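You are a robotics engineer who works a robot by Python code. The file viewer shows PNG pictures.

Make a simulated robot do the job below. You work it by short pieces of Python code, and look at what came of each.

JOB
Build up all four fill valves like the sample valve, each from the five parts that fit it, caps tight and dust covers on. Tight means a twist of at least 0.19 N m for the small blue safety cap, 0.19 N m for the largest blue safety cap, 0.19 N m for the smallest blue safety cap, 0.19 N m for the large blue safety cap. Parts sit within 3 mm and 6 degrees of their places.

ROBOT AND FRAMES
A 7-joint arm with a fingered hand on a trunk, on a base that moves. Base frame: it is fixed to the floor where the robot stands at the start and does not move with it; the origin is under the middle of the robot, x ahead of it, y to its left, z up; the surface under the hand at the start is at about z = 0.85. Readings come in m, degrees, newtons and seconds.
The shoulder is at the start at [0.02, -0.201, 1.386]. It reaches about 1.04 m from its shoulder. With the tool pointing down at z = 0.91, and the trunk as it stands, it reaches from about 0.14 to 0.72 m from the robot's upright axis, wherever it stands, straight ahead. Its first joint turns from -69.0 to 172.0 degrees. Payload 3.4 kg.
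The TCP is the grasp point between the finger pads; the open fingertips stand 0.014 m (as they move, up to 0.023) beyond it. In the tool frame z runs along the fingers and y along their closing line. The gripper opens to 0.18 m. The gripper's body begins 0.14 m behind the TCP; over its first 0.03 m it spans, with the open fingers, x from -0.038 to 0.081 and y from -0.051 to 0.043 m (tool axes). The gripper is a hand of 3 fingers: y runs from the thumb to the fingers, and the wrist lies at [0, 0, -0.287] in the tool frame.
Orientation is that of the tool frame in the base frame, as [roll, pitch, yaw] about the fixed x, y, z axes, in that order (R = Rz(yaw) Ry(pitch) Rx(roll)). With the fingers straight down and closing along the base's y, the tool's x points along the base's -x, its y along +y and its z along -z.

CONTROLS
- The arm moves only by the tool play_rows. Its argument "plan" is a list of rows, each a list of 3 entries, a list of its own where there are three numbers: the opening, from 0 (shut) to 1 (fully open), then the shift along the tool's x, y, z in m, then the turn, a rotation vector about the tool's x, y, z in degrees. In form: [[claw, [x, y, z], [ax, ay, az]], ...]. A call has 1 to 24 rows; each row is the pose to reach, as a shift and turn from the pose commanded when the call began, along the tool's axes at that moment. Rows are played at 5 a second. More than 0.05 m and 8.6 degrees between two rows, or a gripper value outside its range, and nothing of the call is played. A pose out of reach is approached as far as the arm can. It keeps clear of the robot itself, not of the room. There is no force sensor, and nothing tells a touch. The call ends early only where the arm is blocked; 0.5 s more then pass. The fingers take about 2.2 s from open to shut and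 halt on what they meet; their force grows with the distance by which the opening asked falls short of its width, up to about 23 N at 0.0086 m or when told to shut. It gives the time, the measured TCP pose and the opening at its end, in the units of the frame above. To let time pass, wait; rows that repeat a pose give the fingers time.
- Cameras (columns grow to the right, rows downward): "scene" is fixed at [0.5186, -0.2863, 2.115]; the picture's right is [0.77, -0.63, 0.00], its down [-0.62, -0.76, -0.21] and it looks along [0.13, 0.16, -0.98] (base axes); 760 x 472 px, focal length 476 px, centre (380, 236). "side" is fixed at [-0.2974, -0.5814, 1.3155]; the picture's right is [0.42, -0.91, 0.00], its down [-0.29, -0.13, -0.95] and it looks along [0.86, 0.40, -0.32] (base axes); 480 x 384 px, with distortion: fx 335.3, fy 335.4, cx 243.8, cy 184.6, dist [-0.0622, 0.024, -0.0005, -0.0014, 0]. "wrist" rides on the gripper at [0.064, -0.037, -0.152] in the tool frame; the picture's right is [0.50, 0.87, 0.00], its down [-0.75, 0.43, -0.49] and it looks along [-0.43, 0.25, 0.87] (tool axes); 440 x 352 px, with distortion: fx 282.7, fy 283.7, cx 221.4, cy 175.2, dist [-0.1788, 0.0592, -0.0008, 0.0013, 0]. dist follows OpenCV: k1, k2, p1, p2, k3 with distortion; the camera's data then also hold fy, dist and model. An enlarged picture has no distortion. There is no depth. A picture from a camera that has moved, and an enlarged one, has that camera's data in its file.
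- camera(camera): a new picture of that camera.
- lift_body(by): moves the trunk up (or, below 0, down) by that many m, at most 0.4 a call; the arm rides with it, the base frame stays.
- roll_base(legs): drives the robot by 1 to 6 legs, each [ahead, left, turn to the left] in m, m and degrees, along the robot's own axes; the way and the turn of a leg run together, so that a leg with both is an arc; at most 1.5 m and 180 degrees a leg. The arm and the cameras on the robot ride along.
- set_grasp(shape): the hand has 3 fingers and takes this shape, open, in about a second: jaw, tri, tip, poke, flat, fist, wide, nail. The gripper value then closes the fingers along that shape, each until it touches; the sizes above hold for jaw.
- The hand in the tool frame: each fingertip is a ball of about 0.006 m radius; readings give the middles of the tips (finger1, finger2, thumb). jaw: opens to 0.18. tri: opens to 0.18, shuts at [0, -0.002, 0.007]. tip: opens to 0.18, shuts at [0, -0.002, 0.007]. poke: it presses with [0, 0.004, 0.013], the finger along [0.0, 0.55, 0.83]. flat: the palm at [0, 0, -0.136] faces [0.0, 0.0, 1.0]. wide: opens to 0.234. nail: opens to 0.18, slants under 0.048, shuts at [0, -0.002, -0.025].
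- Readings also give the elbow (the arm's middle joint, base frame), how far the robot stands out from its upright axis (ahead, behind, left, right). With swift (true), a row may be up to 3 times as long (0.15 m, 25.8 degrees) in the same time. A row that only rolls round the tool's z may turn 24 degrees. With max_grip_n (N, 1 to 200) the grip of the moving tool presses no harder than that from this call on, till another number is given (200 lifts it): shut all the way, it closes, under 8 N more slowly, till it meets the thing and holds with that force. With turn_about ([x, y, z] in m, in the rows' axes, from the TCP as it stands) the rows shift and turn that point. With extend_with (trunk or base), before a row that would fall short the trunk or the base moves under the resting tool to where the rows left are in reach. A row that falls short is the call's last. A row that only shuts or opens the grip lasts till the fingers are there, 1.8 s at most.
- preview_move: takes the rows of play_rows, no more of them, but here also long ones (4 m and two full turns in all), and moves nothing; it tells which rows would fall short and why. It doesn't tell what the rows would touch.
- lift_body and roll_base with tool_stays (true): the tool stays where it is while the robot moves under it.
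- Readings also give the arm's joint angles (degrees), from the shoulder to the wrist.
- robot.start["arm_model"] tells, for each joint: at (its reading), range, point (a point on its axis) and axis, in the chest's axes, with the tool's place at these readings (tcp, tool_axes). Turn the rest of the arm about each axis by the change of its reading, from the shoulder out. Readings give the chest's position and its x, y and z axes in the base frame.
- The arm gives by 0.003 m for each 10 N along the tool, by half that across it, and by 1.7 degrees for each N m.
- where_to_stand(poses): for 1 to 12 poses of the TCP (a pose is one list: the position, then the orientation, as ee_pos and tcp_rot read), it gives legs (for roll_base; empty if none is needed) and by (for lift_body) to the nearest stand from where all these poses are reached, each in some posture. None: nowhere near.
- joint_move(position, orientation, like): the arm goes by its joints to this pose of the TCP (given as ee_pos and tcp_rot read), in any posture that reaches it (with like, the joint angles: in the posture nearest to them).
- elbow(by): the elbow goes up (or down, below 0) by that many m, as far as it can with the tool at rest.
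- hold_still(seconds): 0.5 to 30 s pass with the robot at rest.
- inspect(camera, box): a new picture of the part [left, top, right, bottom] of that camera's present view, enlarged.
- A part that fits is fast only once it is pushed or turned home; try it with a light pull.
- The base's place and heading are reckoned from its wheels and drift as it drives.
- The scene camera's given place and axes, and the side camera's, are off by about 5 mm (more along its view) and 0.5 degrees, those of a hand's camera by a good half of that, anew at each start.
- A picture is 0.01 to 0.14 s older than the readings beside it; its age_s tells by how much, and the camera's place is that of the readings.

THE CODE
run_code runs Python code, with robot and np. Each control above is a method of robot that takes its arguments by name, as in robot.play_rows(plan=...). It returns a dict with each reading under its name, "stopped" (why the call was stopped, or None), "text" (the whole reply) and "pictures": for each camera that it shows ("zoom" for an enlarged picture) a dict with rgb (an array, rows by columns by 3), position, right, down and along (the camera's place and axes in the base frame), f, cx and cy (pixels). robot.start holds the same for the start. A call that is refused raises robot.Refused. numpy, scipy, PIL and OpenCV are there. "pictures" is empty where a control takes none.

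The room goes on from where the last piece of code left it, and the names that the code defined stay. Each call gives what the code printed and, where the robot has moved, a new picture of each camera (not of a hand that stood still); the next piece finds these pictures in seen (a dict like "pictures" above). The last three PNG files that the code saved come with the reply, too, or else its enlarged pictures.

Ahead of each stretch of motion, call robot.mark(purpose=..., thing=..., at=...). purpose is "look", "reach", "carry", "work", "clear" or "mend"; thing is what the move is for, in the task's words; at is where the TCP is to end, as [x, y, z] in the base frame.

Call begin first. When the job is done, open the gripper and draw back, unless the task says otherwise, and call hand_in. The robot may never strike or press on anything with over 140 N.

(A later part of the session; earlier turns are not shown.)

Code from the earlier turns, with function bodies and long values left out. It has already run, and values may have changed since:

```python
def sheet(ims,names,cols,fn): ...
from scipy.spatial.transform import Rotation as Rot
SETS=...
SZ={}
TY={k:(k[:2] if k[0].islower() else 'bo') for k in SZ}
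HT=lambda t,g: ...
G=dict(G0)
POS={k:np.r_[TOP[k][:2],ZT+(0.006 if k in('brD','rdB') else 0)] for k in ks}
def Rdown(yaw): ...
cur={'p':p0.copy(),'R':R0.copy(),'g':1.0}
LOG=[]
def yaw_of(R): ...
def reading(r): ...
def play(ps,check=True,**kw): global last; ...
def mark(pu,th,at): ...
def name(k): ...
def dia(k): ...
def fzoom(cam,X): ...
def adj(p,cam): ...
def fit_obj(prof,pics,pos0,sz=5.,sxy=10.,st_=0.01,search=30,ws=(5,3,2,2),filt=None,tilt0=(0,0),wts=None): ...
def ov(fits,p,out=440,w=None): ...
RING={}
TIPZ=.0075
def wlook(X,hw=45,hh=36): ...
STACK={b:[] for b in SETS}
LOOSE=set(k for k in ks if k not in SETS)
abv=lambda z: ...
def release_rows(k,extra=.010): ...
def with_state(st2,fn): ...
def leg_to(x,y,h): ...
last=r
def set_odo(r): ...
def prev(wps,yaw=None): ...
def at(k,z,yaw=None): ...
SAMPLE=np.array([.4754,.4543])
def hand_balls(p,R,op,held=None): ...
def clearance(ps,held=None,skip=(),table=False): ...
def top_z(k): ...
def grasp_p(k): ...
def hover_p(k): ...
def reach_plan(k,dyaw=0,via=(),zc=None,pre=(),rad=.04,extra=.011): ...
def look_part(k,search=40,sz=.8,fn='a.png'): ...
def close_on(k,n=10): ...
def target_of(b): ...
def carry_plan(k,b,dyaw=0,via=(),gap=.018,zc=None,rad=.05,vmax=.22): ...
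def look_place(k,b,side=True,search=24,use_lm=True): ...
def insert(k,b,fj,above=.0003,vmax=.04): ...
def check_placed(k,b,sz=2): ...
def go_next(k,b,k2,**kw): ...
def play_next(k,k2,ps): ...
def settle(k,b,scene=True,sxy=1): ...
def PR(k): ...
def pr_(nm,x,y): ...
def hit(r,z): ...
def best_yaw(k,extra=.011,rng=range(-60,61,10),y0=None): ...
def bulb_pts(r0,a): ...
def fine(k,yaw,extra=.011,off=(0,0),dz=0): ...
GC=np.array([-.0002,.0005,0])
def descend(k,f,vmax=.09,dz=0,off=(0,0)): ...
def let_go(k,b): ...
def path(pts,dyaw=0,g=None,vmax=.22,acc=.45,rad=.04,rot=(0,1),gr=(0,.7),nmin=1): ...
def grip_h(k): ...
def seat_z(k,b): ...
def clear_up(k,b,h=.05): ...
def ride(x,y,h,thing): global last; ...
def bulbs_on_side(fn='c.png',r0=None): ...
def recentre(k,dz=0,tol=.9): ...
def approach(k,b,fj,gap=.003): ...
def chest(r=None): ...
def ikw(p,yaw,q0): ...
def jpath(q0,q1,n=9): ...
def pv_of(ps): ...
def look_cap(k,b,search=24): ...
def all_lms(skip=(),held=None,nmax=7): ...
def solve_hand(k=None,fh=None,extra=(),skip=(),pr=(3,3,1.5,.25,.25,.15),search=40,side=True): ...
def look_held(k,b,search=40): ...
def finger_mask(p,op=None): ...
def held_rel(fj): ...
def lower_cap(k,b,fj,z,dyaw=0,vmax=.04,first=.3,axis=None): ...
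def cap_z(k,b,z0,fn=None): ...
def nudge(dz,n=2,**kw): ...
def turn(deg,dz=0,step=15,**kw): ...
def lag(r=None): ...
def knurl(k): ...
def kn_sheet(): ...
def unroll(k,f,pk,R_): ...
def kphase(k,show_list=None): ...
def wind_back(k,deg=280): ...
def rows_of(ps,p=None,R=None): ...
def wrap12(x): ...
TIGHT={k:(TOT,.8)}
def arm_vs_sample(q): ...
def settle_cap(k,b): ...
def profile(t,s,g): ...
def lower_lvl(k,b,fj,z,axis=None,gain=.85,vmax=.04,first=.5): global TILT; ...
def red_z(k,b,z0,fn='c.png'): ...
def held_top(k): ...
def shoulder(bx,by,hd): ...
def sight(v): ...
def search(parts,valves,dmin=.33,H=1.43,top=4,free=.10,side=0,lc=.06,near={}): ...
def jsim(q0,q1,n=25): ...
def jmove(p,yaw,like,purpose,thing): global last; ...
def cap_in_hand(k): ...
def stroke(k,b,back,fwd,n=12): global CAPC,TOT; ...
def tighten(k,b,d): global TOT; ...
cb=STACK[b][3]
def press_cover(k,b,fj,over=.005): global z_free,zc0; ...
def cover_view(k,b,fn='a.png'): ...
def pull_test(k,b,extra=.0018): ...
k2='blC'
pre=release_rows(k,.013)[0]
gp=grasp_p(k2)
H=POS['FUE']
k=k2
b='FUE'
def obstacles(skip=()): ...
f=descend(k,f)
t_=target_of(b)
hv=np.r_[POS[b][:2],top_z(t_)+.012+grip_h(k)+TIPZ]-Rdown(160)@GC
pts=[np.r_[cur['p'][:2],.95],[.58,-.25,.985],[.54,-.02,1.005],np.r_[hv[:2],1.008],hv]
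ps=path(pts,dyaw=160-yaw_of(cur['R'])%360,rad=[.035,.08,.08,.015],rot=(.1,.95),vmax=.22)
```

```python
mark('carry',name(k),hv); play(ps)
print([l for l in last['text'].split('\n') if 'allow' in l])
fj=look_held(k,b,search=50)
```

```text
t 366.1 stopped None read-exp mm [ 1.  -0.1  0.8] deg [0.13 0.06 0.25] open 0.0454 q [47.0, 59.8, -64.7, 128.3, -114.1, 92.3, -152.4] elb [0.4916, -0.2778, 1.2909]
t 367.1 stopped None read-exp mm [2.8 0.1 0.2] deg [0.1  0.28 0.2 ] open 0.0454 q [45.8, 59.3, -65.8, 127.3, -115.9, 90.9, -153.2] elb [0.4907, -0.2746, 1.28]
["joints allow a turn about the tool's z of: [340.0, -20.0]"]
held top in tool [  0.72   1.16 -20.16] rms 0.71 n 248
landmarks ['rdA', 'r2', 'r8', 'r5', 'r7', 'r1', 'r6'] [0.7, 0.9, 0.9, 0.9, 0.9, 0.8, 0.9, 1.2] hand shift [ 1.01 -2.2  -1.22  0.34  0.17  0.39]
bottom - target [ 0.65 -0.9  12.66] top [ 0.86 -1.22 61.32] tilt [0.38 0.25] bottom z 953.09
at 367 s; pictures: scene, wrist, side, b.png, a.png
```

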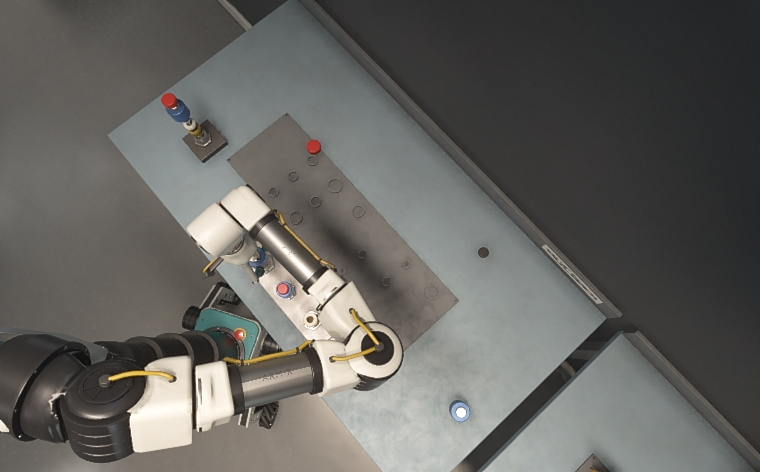

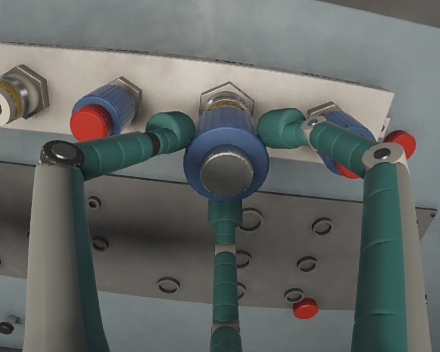

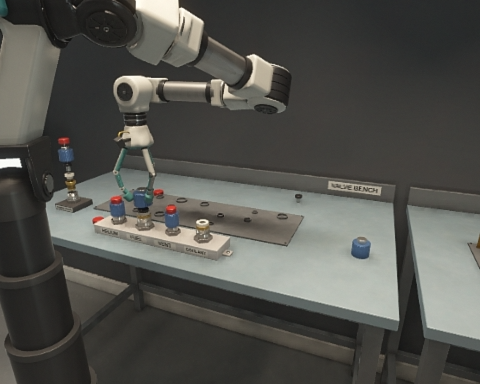

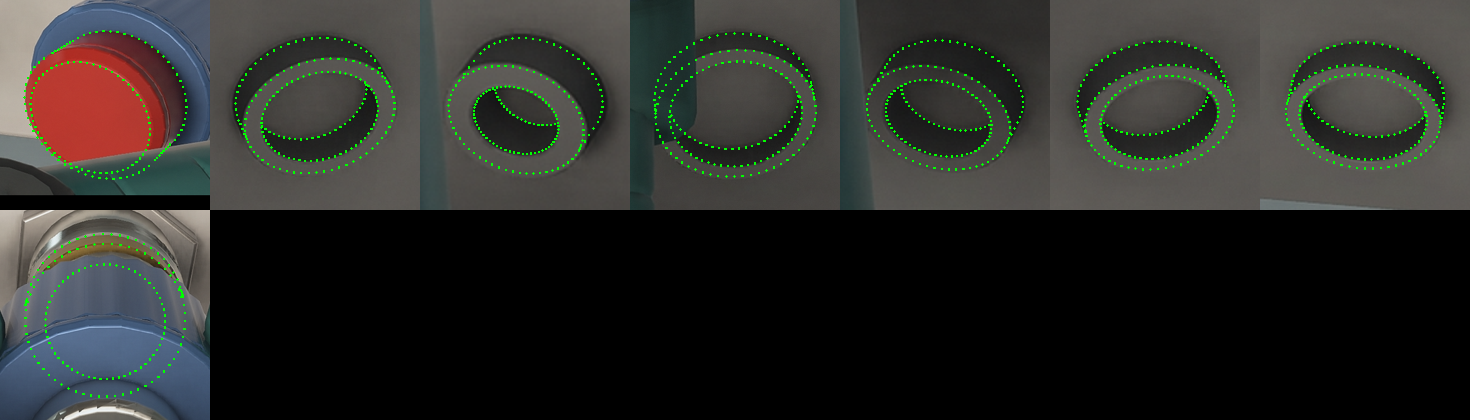

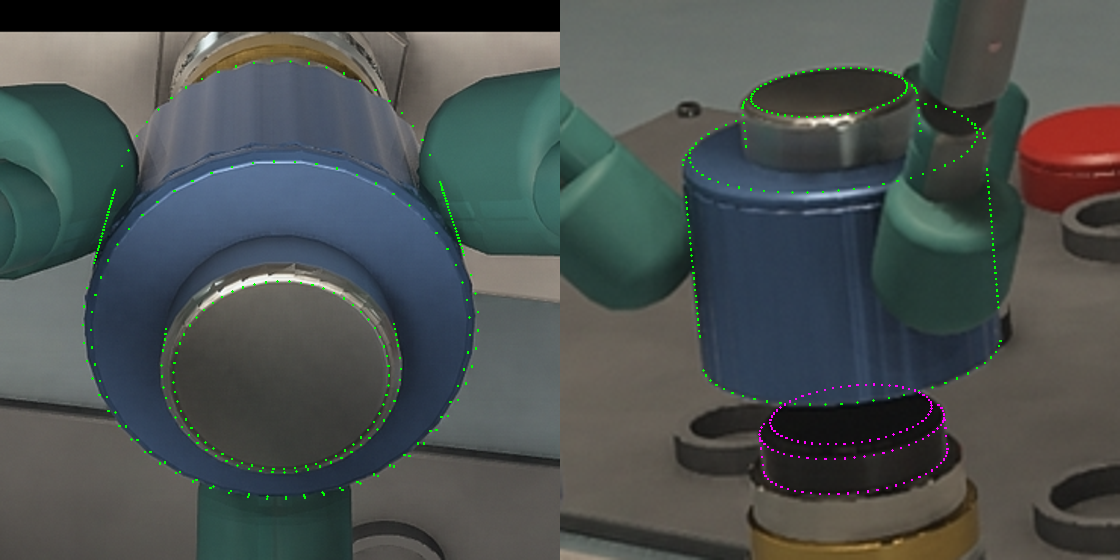

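```python
lower_cap(k,b,fj,.9265,axis=POS[b][:2]+[0,-.0004])
fj=look_held(k,b,search=16)
print('bottom - body axis',((fj['pos'][:2]-POS[b][:2])*1000).round(2))
```

```text
move [ -0.71   0.59 -26.59]
t 368.5 stopped None read-exp mm [1.  2.7 1. ] deg [0.2  0.25 0.2 ] open 0.0451 q [43.7, 58.7, -67.3, 125.4, -118.9, 88.4, -153.8] elb [0.4835, -0.2757, 1.2723]
held top in tool [  0.68   0.76 -20.01] rms 0.69 n 253
landmarks ['rdA', 'r2', 'r5', 'r1', 'r6', 'r0', 'rdC'] [0.8, 1.0, 0.9, 0.9, 0.9, 0.9, 0.6] hand shift [-0.44  0.61  0.89  0.3   0.22  0.3 ]
bottom - target [ -0.24   0.06 -13.46] top [-0.23 -0.41 35.19] tilt [0.55 0.01] bottom z 926.96
bottom - body axis [-0.24  0.06]
at 369 s; pictures: scene, wrist, side, b.png, a.png
```

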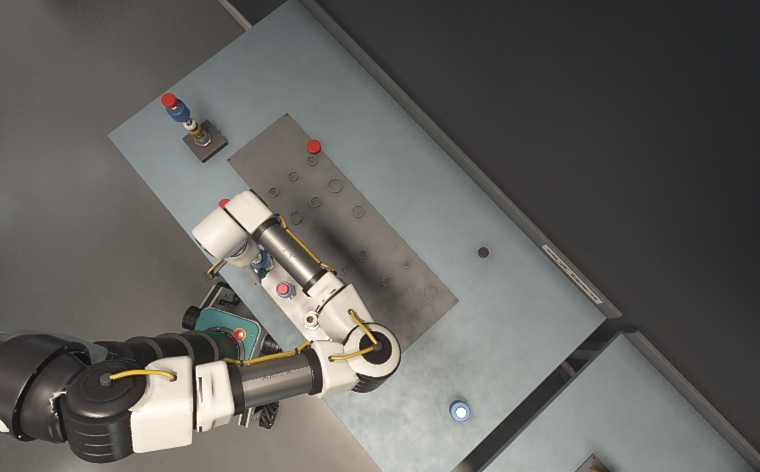

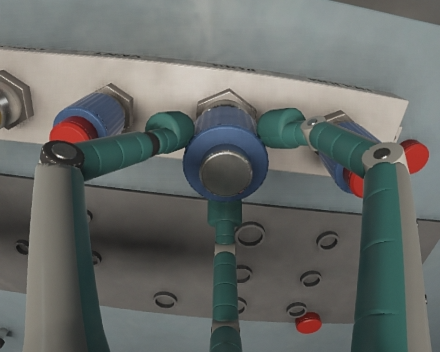

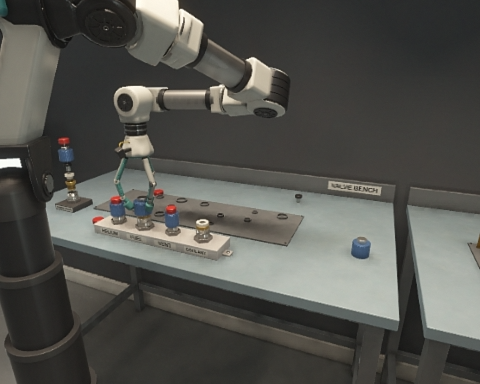

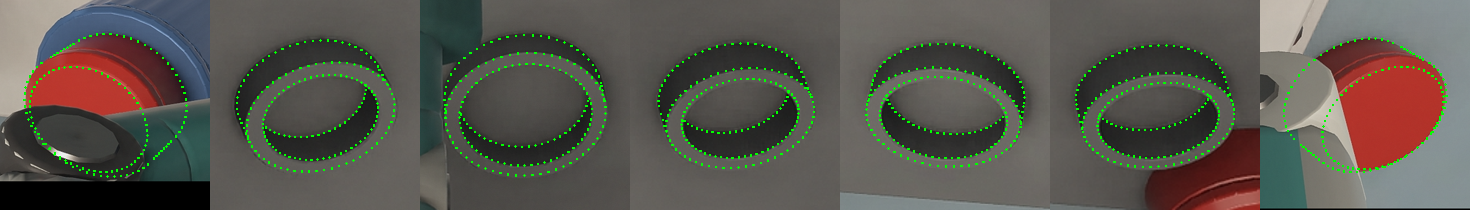

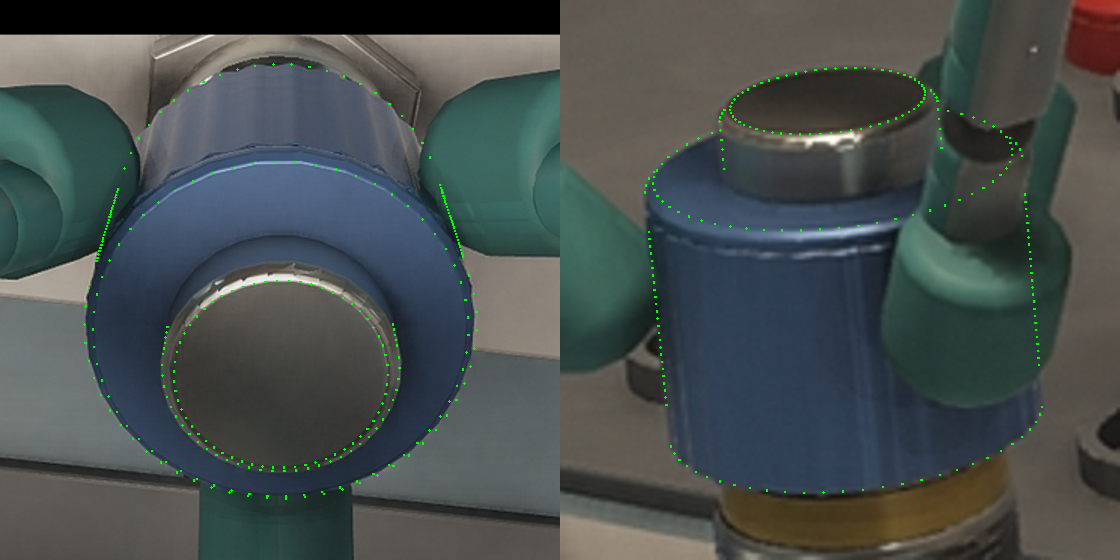

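```python
z_free=last['ee_pos'][2]; zc0=cur['p'][2]
lower_cap(k,b,fj,.9100,first=.12,vmax=.03)
print('commanded',(cur['p'][2]-zc0)*1000,'read',(last['ee_pos'][2]-z_free)*1000)
print(cap_z(k,b,.9117))
pc=cur['p'].copy(); fj=look_held(k,b,search=16); e=(fj['pos'][:2]-POS[b][:2])*1000
print('bottom - body axis',e.round(2),'cur shift',((cur['p']-pc)*1000).round(2),'lag',lag())
if abs(fj['pos'][2]-.9118)<.0006 and np.hypot(*e)<1 and np.hypot(*fj['tilt'])<1.5:
    CAPC=held_rel(fj)[0]*[1,1,0]; print(CAPC*1000); TOT=0
    mark('work',name(k),cur['p']); turn(290,-.002*290/360,step=20); TOT+=290
    print('lag',lag(),'z',cap_z(k,b,.9102,'c.png'),last['fingertips'])
```

```text
move [  0.24   0.08 -16.96]
t 369.8 stopped None read-exp mm [1.2 1.6 3. ] deg [0.2  0.25 0.2 ] open 0.0451 q [42.6, 58.3, -68.1, 124.0, -120.4, 86.8, -154.4] elb [0.4855, -0.2751, 1.2684]
commanded -16.956559311975926 read -14.100000000000001
(np.float64(0.9117605387931575), array([-0.21596219,  0.24504441]), np.float64(0.46753540747440264))
held top in tool [  0.92   0.76 -20.35] rms 0.68 n 250
landmarks ['rdA', 'r2', 'r5', 'r1', 'r6', 'r0', 'rdB'] [1.0, 0.9, 0.8, 0.9, 0.9, 0.9, 0.6] hand shift [-0.12  0.21  1.46  0.3   0.19  0.31]
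bottom - target [ -0.32   0.23 -28.53] top [-0.39 -0.04 20.13] tilt [ 0.33 -0.09] bottom z 911.90
bottom - body axis [-0.32  0.23] cur shift [-0.12  0.21  1.46] lag 0.2
[0.3030312  1.14505846 0.        ]
t 373.7 stopped None read-exp mm [-0.   2.6  0.3] deg [-0.14 -0.01  0.3 ] open 0.0456 q [15.2, 47.7, -34.3, 124.8, -131.1, 102.8, 122.4] elb [0.4075, -0.2816, 1.1717]
lag 0.3 z (np.float64(0.9101909836575164), array([-0.17558839,  0.18200018]), np.float64(0.4744141078082504)) [[0.025, 0.0144, 0.007], [-0.0247, 0.0144, 0.0069], [0.0002, -0.0274, 0.0075]]
at 374 s; pictures: scene, wrist, side, b.png, a.png, c.png
```

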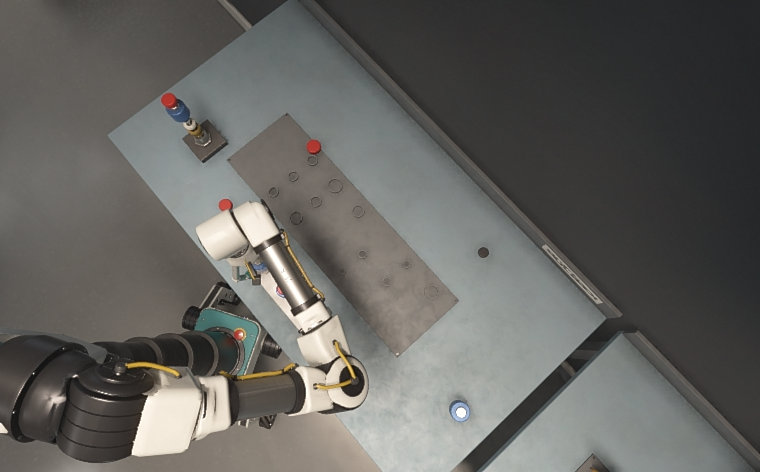

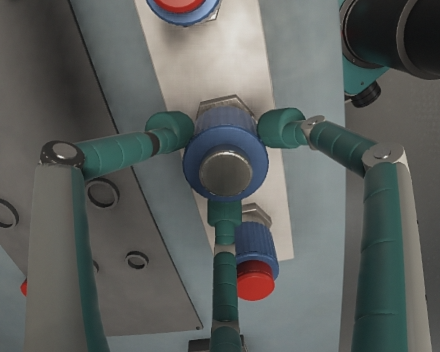

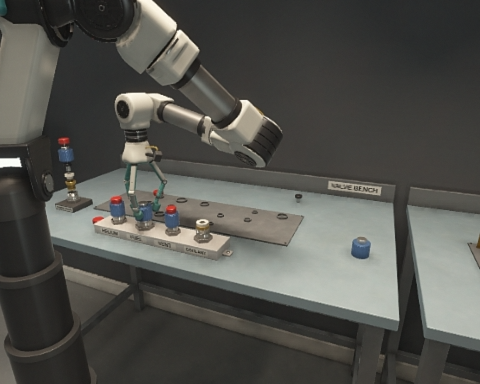

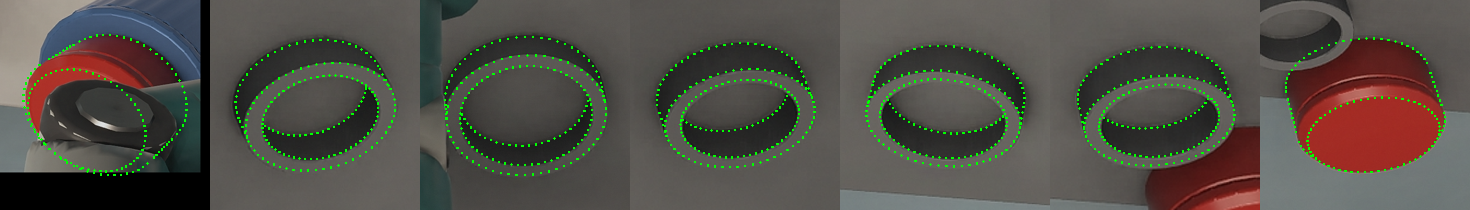

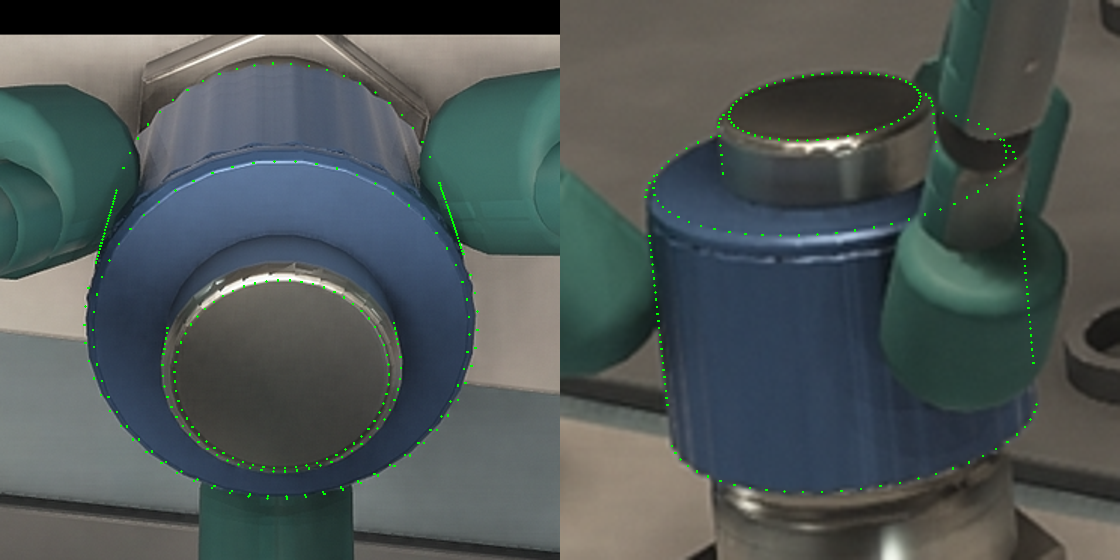

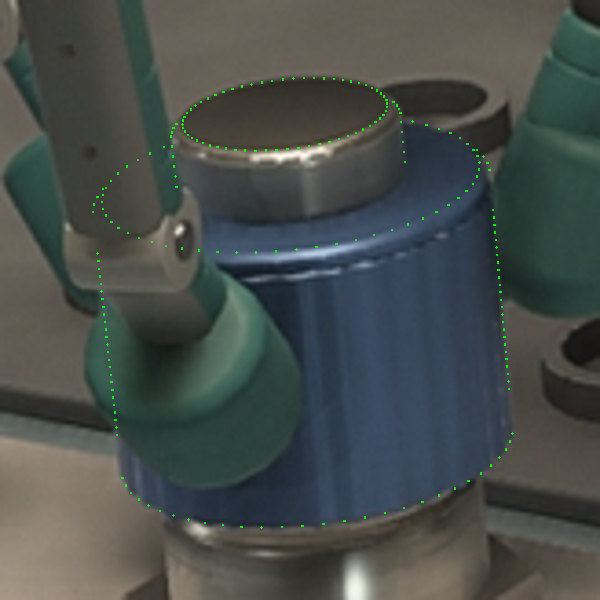

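```python
z=stroke(k,b,290,290)
if abs(z-(.9118-.002*TOT/360))<.0005 and lag()<.6: z=stroke(k,b,290,290)
```

```text
t 378.4 stopped None read-exp mm [ 1.7  2.5 -0.4] deg [ 0.26  0.12 -0.1 ] open 0.0632 q [51.3, 58.9, -78.9, 123.2, -118.8, 82.2, -151.5] elb [0.4985, -0.2679, 1.2908]
cap bottom in tool [ 1.53 -0.46 26.41] rms 0.75
t 379.9 stopped None read-exp mm [0.7 1.6 1.6] deg [ 0.13  0.06 -0.1 ] open 0.0469 q [51.3, 59.0, -78.9, 123.3, -118.8, 82.1, -151.5] elb [0.497, -0.2677, 1.2919]
t 383.8 stopped None read-exp mm [1.4 1.4 2.7] deg [ 0.06  0.08 -0.1 ] open 0.0469 q [14.6, 47.2, -33.9, 124.5, -131.7, 102.6, 122.3] elb [0.4045, -0.2804, 1.1656]
TOT 580 lag open -0.1 shut -0.1 end -0.1 z 908.62 expected 908.58 [-0.15  0.25] 0.5
t 388.5 stopped None read-exp mm [0.4 1.8 2.7] deg [ 0.2   0.25 -0.1 ] open 0.0635 q [51.3, 58.7, -79.1, 123.0, -119.0, 81.9, -151.5] elb [0.4991, -0.2677, 1.2939]
cap bottom in tool [ 0.46 -1.21 26.03] rms 0.68
t 389.8 stopped None read-exp mm [0.  2.2 2.9] deg [ 0.2   0.25 -0.1 ] open 0.0473 q [51.2, 58.7, -79.1, 123.0, -119.0, 81.9, -151.4] elb [0.4991, -0.2677, 1.2939]
t 393.7 stopped None read-exp mm [0.7 1.7 2.2] deg [-0.01  0.14  0.1 ] open 0.0477 q [15.9, 47.8, -35.8, 124.5, -131.1, 102.1, 123.3] elb [0.4122, -0.2815, 1.1702]
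TOT 870 lag open -0.1 shut -0.1 end 0.1 z 907.02 expected 906.97 [-0.16  0.28] 0.44
at 394 s; pictures: scene, wrist, side, c.png
```

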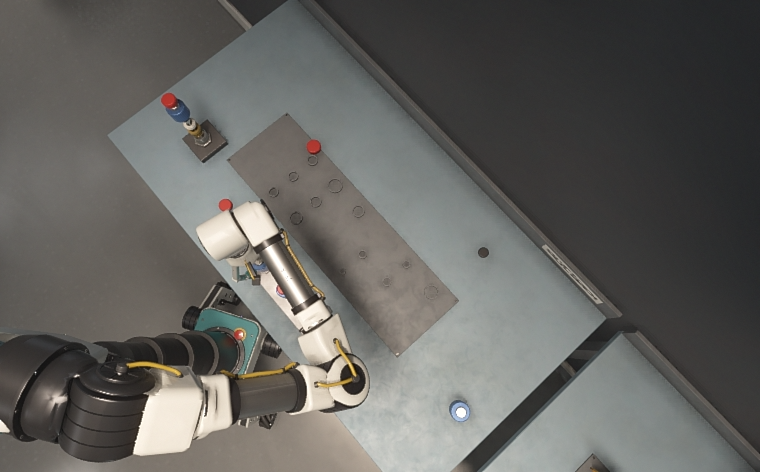

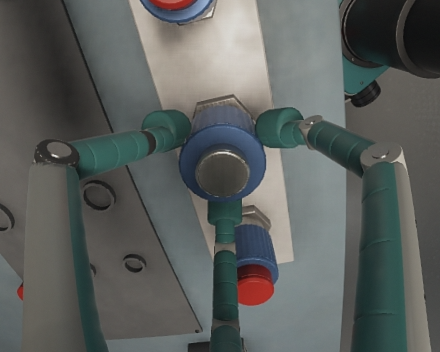

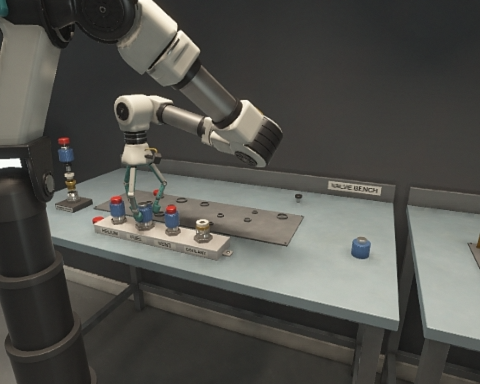

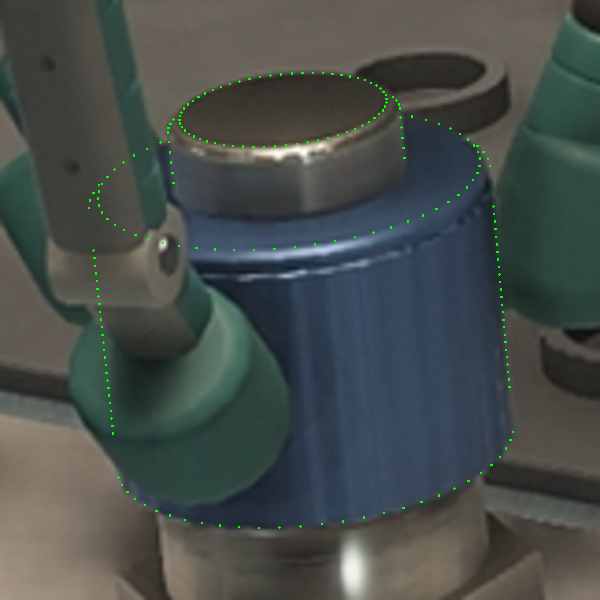

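```python
z=stroke(k,b,270,208,n=22)
UN=[]; print(kphase(k)); UN[-1].save('a.png')
```

```text
t 398.3 stopped None read-exp mm [0.5 1.5 2.4] deg [ 0.22 -0.05 -0.  ] open 0.0647 q [50.1, 58.4, -77.8, 123.1, -119.4, 82.7, -131.6] elb [0.4956, -0.2623, 1.2833]
cap bottom in tool [-0.83 -0.84 26.27] rms 0.68
t 399.7 stopped None read-exp mm [-0.2  2.3  1.5] deg [ 0.21  0.09 -0.  ] open 0.0462 q [50.0, 58.4, -77.8, 123.2, -119.4, 82.7, -131.6] elb [0.498, -0.266, 1.2842]
t 402.8 stopped None read-exp mm [1.4 2.2 2.1] deg [-0.05 -0.13  0.4 ] open 0.046 q [24.4, 53.1, -47.1, 124.1, -127.0, 95.8, 66.3] elb [0.4384, -0.2837, 1.2087]
TOT 1078 lag open -0.0 shut -0.0 end 0.4 z 905.91 expected 905.81 [-0.29  0.11] 0.51
(0.26, 1.85)
at 403 s; pictures: scene, wrist, side, c.png, a.png
```

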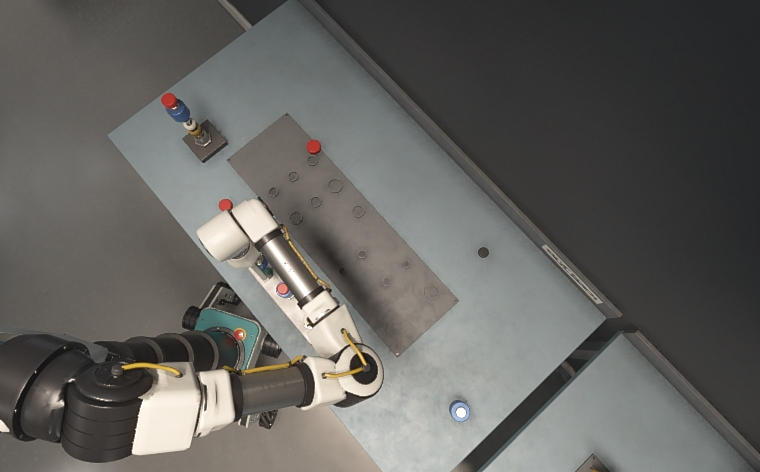

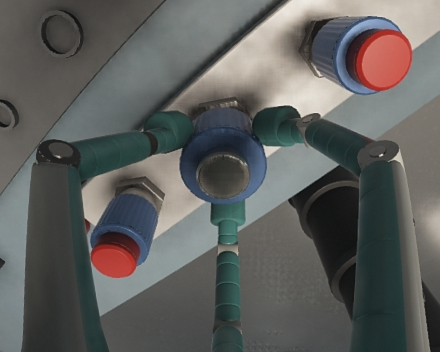

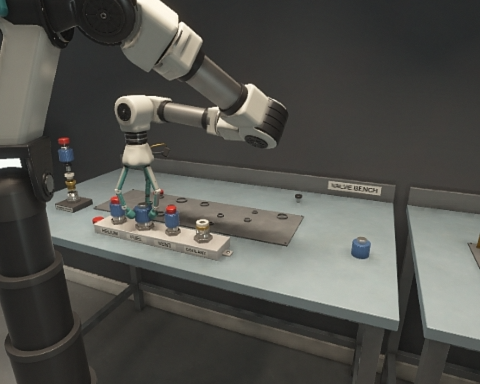

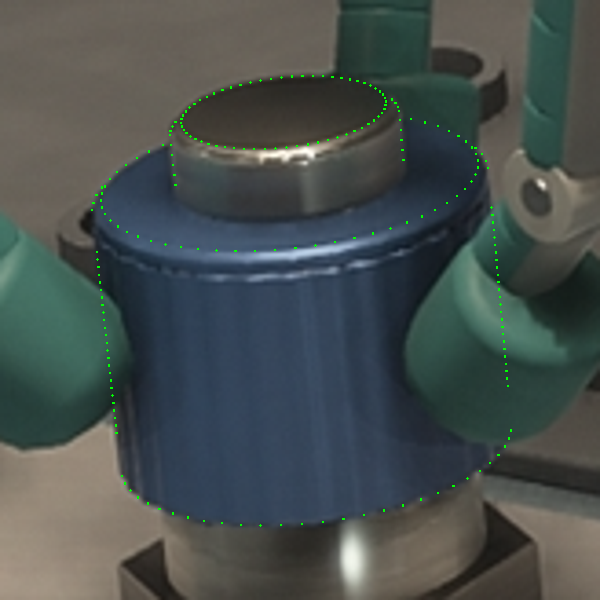

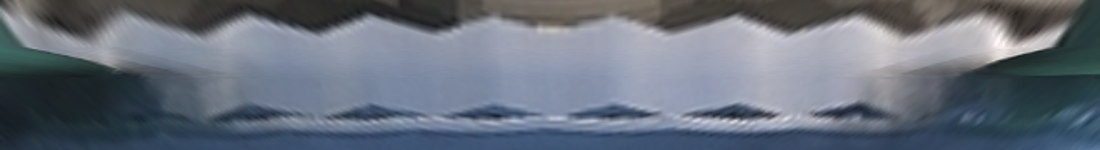

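```python
tighten(k,b,11)
```

```text
t 404.1 stopped None read-exp mm [1.5 2.  2.2] deg [-0.16  0.27  0.9 ] open 0.0456 q [23.0, 52.4, -45.3, 124.0, -127.4, 96.8, 76.0] elb [0.4338, -0.2822, 1.2038]
TOT 1089 lag 0.9 phase (1.0, 1.78) z 905.87 [[0.0238, 0.0121, 0.0072], [-0.025, 0.0159, 0.0068], [-0.0007, -0.0282, 0.0065]]
at 404 s; pictures: scene, wrist, side, a.png
```

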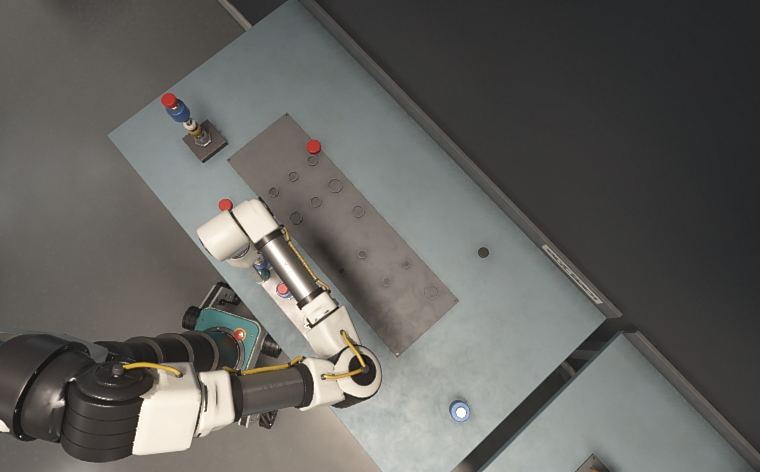

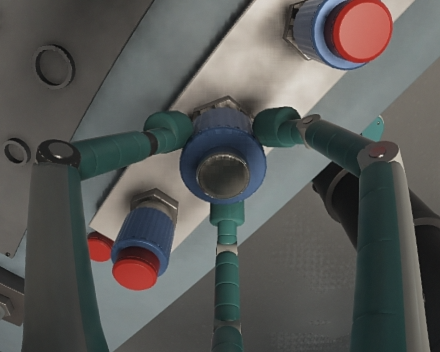

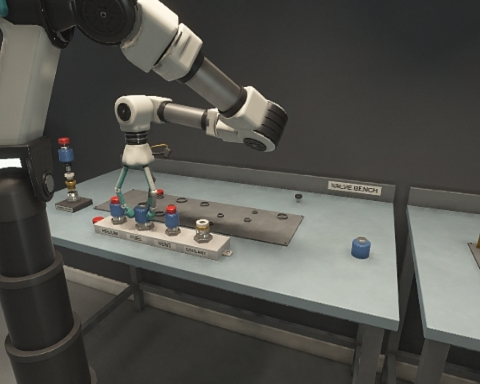

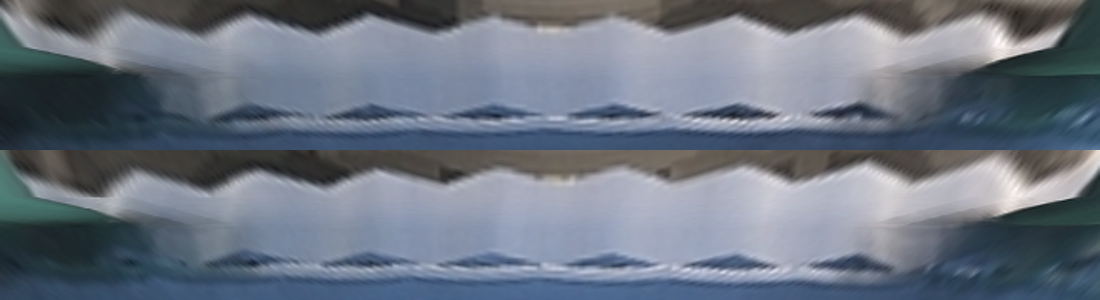

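```python
TIGHT[k]=(TOT,lag()); POS[k]=np.r_[POS[b][:2],.9058]; STACK[b].append(k)
k2='rdB'; print(yaw_of(cur['R'])%360,RING['r0']['pos'],RING['r0']['Ro'])
for y in range(240,361,10): print(y,fine(k2,y,dz=-.0002))
```

```text
280.99999999999994 [0.67519777 0.22102003 0.85561422] 15.0
240 r0 -5.5 mat 0.2 rdB 5.6 table 6.2
250 r0 -5.8 mat 0.2 rdB 5.6 table 6.2
260 r0 -5.8 mat 0.2 rdB 5.6 table 6.2
270 r0 -5.7 mat 0.2 rdB 5.6 table 6.2
280 r0 -4.4 mat 0.2 rdB 5.6 table 6.2
290 r0 -1.5 mat 0.2 rdB 5.6 table 6.2
300 mat 0.2 r0 3.1 rdB 5.6 table 6.2
310 mat 0.2 rdB 5.6 table 6.2 r0 8.8
320 mat 0.2 rdB 5.6 table 6.2 r0 10.5
330 mat 0.2 r0 4.7 rdB 5.6 table 6.2
340 r0 -0.5 mat 0.2 rdB 5.6 table 6.2
350 r0 -3.7 mat 0.2 rdB 5.6 table 6.2
360 r0 -5.5 mat 0.2 rdB 5.6 table 6.2
at 404 s; pictures: none, as the robot has not moved
```

```python
pre=release_rows(k,.012)[0]; hv=hover_p(k2)
pts=[np.r_[cur['p'][:2],1.0],[.52,.115,1.0],np.r_[hv[:2],.945],hv]
ps=pre+with_state(dict(g=pre[0][2]),lambda:path(pts,dyaw=316-yaw_of(cur['R'])%360,g=(dia(k2)+.011)/.18,rad=[.018,.06,.03],rot=(.3,.9),gr=(.3,.75),vmax=.22))
print(len(ps),with_state({'g':pre[0][2]},lambda:clearance(ps))[1],pv_of(ps))
gp=grasp_p(k2); H=POS['FUE']
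pv=prev([(*cur['p'][:2],1.0),(.52,.115,1.0,295),(*gp[:2],.95,316),(*gp,316),(*gp[:2],.95,316),(.52,.115,1.0,314),(*H[:2],1.0,312),(*H[:2],.955,312)]); print(pv)
assert 'every row' in pv
play_next(k,k2,ps)
print('lag on release',np.degrees(Rot.from_matrix(reading(LOG[-2][1])[1]@LOG[-2][0]['R'].T).as_rotvec())[2].round(2))
settle_cap(k,b)
k=k2; f=look_part(k,search=50)
```

```text
14 FUE 5 VENcap 17 rdB 19 every row is in reach
every row is in reach
t 405.2 stopped None read-exp mm [-0.9  1.6  1.4] deg [-0.06  0.29  0.3 ] open 0.0654 q [22.9, 52.3, -45.2, 124.1, -127.5, 96.8, 76.6] elb [0.4352, -0.284, 1.1987]
t 408.4 stopped None read-exp mm [0.4 3.6 2.2] deg [0.14 0.   0.2 ] open 0.0504 q [57.3, 22.5, -52.7, 46.0, -127.2, 84.2, 3.1] elb [0.5034, -0.0331, 1.2483]
lag on release 0.3
blC sits: top - body axis mm [0.87 0.21] bottom z 905.16 top z 953.79 tilt [ 1.8 -0.1] rms 0.67
rdB seen - mapped mm [ 1.12 -0.68 -2.14] rms 0.60 n 197
at 408 s; pictures: scene, wrist, side, c.png, a.png
```

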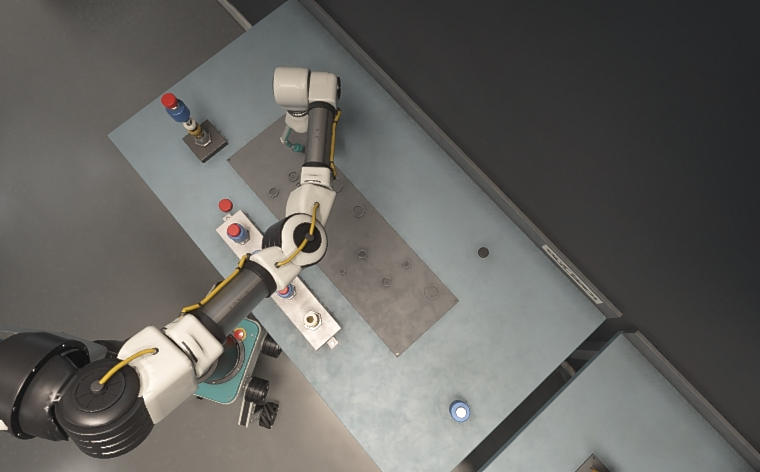

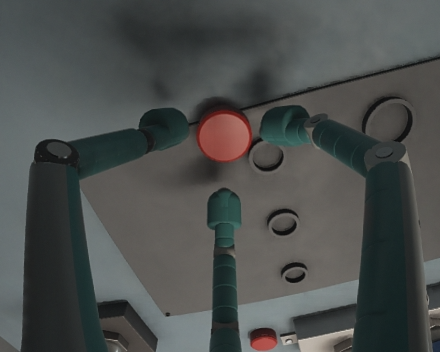

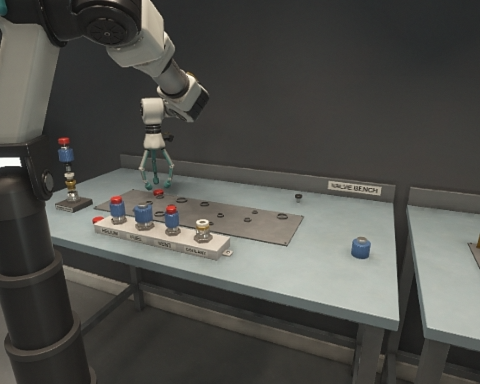

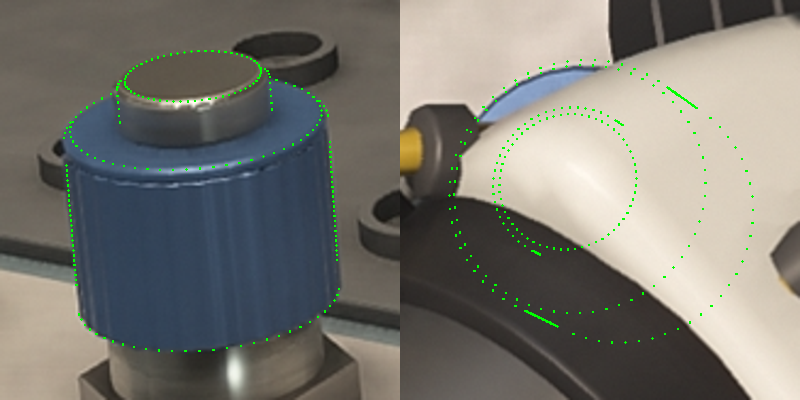

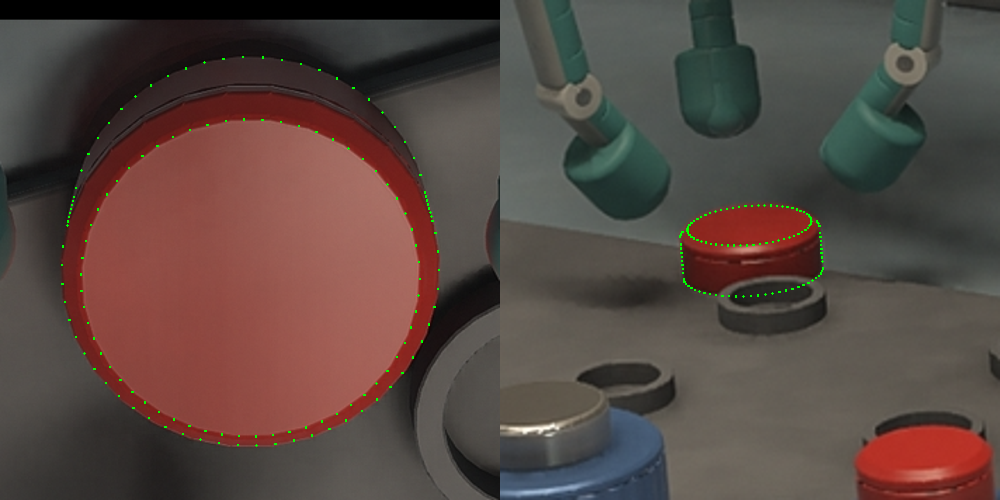

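```python
z_,lat_,_=cap_z('blC',b,.9058); print(z_,lat_); POS['blC']=np.r_[POS[b][:2]+lat_/1000,z_]
f=descend(k,f,vmax=.06,dz=-.0002)
bulbs_on_side()
close_on(k,12); t=held_top(k)
cb=STACK[b][3]; hv=np.r_[POS[cb][:2],top_z(cb)+.010+grip_h(k)+TIPZ]-Rdown(312)@np.r_[t[:2]*.8/1000,0]
pts=[np.r_[cur['p'][:2],.94],[.53,.12,1.0],np.r_[hv[:2],1.003],hv]
ps=path(pts,dyaw=312-yaw_of(cur['R'])%360,rad=[.035,.06,.015],rot=(.3,.9),vmax=.22)
print(len(ps),clearance(ps,held=k)[1],pv_of(ps))
```

```text
0.905694692479051 [-0.18429924  0.34699637]
clear mat 0.2 rdB 5.6 table 6.2 r0 12.3
t 409.9 stopped None read-exp mm [0.4 1.3 0.5] deg [0.14 0.   0.2 ] open 0.0504 q [56.6, 20.7, -53.0, 41.1, -127.7, 80.6, 1.1] elb [0.4965, -0.0231, 1.2435]
at the grasp: seen - expected [-0.06  0.05  0.13] rms 0.67 n 195
t 411.8 stopped None read-exp mm [0.7 1.5 0.4] deg [0.14 0.   0.2 ] open 0.0356 q [56.6, 20.6, -53.0, 41.1, -127.7, 80.5, 1.0] elb [0.4965, -0.0231, 1.2435]
tips [[0.0193, 0.011, 0.0067], [-0.0208, 0.0124, 0.0072], [0.0, -0.023, 0.007]]
held top in tool [-1.57  0.8   1.71] rms 0.53 n 157
13 r0 5 FUE 10 VEN 36 every row is in reach
at 412 s; pictures: scene, wrist, side, c.png
```

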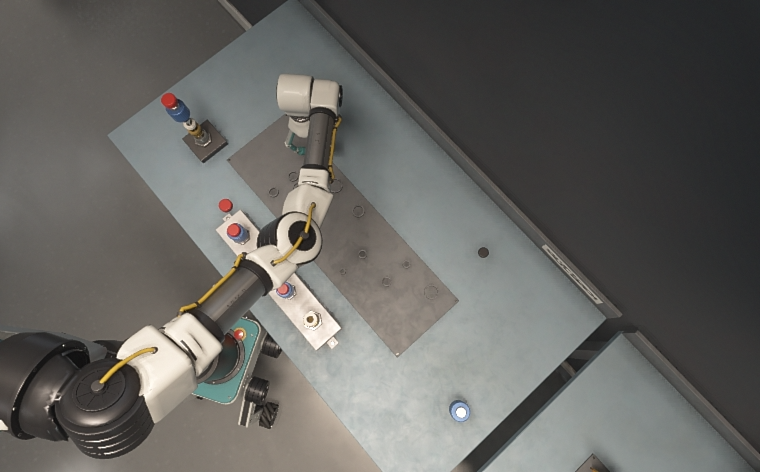

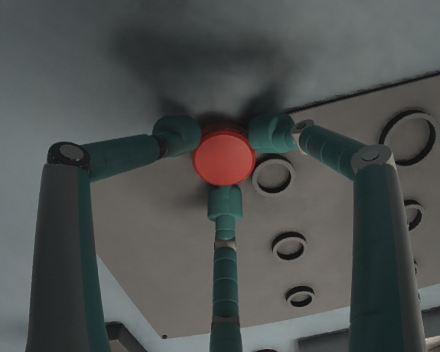

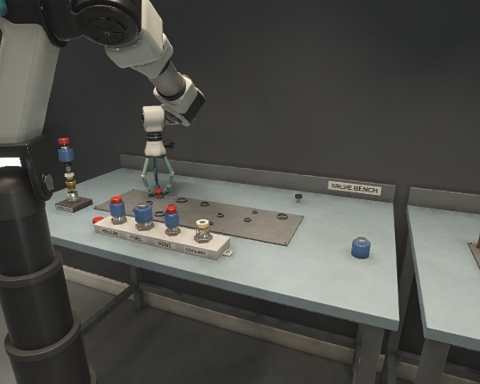

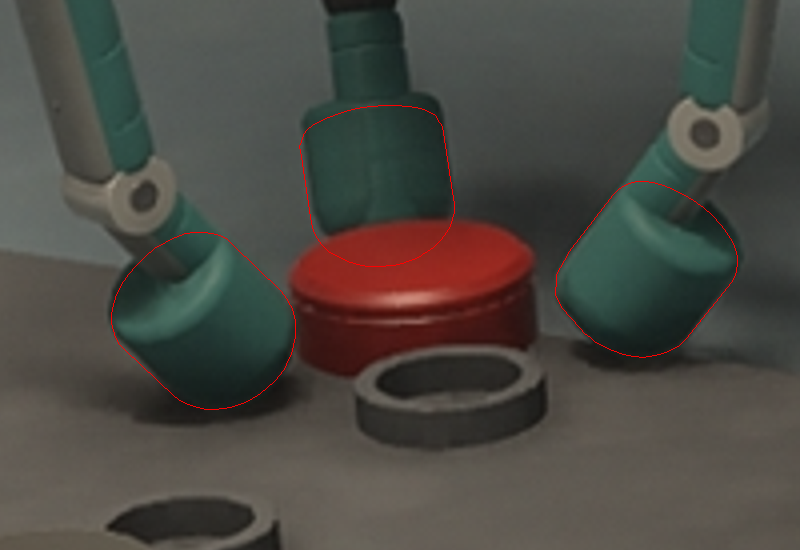

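```python
Hh=HT('rd',G); P0=cur['p']+cur['R']@GC-[0,0,TIPZ+grip_h(k)]
pk=wlook(P0+[0,0,Hh*.6],52,42); zd=adj(fzoom('side',P0+[0,0,.008]),'side')
fh=fit_obj(PR(k),[pk],P0+[0,0,.001],sz=2,sxy=2,st_=6,search=24); print(fh['tilt'],(fh['top']-P0-[0,0,Hh])*1000,fh['rms'])
f2=fit_obj(PR(k),[pk,zd],fh['top']-[0,0,Hh],sz=2,sxy=2,st_=6,search=0,tilt0=fh['tilt']); print(f2['tilt'],(f2['top']-P0-[0,0,Hh])*1000,f2['rms'])
sheet([ov([f2],pk,600),ov([f2],zd,600,w=70)],['',''],2,'a.png')
```

```text
[-1.4001058 -3.1300457] [-1.16307349  0.73891621  2.50886185] 0.529128063772888
[-1.35589    -3.20613612] [-1.18024074  0.73389947  2.46824254] 0.5803735328653317
at 412 s; pictures: a.png
```

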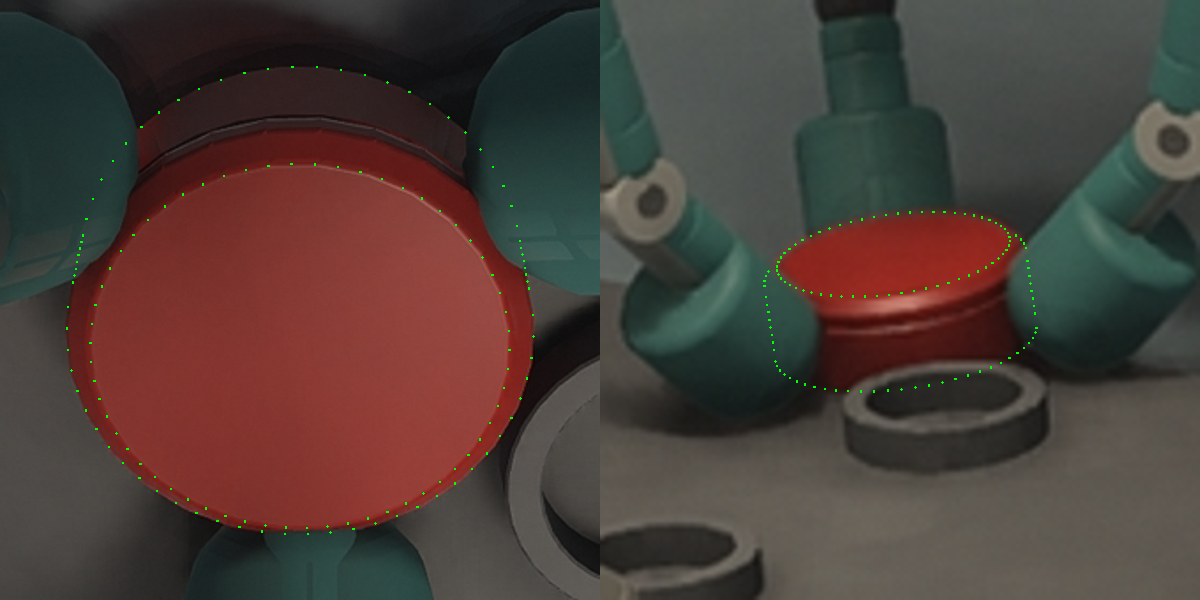

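```python
dy=312-yaw_of(cur['R'])%360
TILT=Rot.from_euler('z',dy,degrees=True).apply(-np.radians([*f2['tilt'],0]))*.85
bot=cur['R'].T@(f2['pos']-cur['p']); Rn=Rot.from_rotvec(TILT).as_matrix()@Rdown(312)
hv=np.r_[POS[cb][:2],top_z(cb)+.012]-Rn@bot
pts=[np.r_[cur['p'][:2],.94],[.53,.12,1.0],np.r_[hv[:2],1.003],hv]
ps=path(pts,dyaw=dy,rad=[.035,.06,.015],rot=(.3,.85),vmax=.22)
print(len(ps),clearance(ps,held=k)[1],hv)
mark('carry',name(k),hv); play(ps)
fj=look_held(k,b)
```

```text
13 r0 5 FUE 9 VEN 36 [0.40414647 0.06082129 0.98278967]
t 415.2 stopped None read-exp mm [0.3 1.2 1. ] deg [-0.34  0.14  0.04] open 0.0367 q [30.9, 56.5, -47.6, 125.9, -117.1, 96.5, 48.0] elb [0.4594, -0.2865, 1.2392]
held top in tool [-1.36  0.13  1.03] rms 0.61 n 155
landmarks ['rdA', 'r2', 'rdD', 'rdC'] [0.7, 0.9, 0.8, 0.7, 1.1] hand shift [ 0.06 -0.37  0.54 -0.33  0.18  0.08]
bottom - target [ 0.15  0.35 13.19] top [ 0.59 -0.06 28.06] tilt [1.59 1.7 ] bottom z 967.54
at 415 s; pictures: scene, wrist, side, b.png, a.png
```

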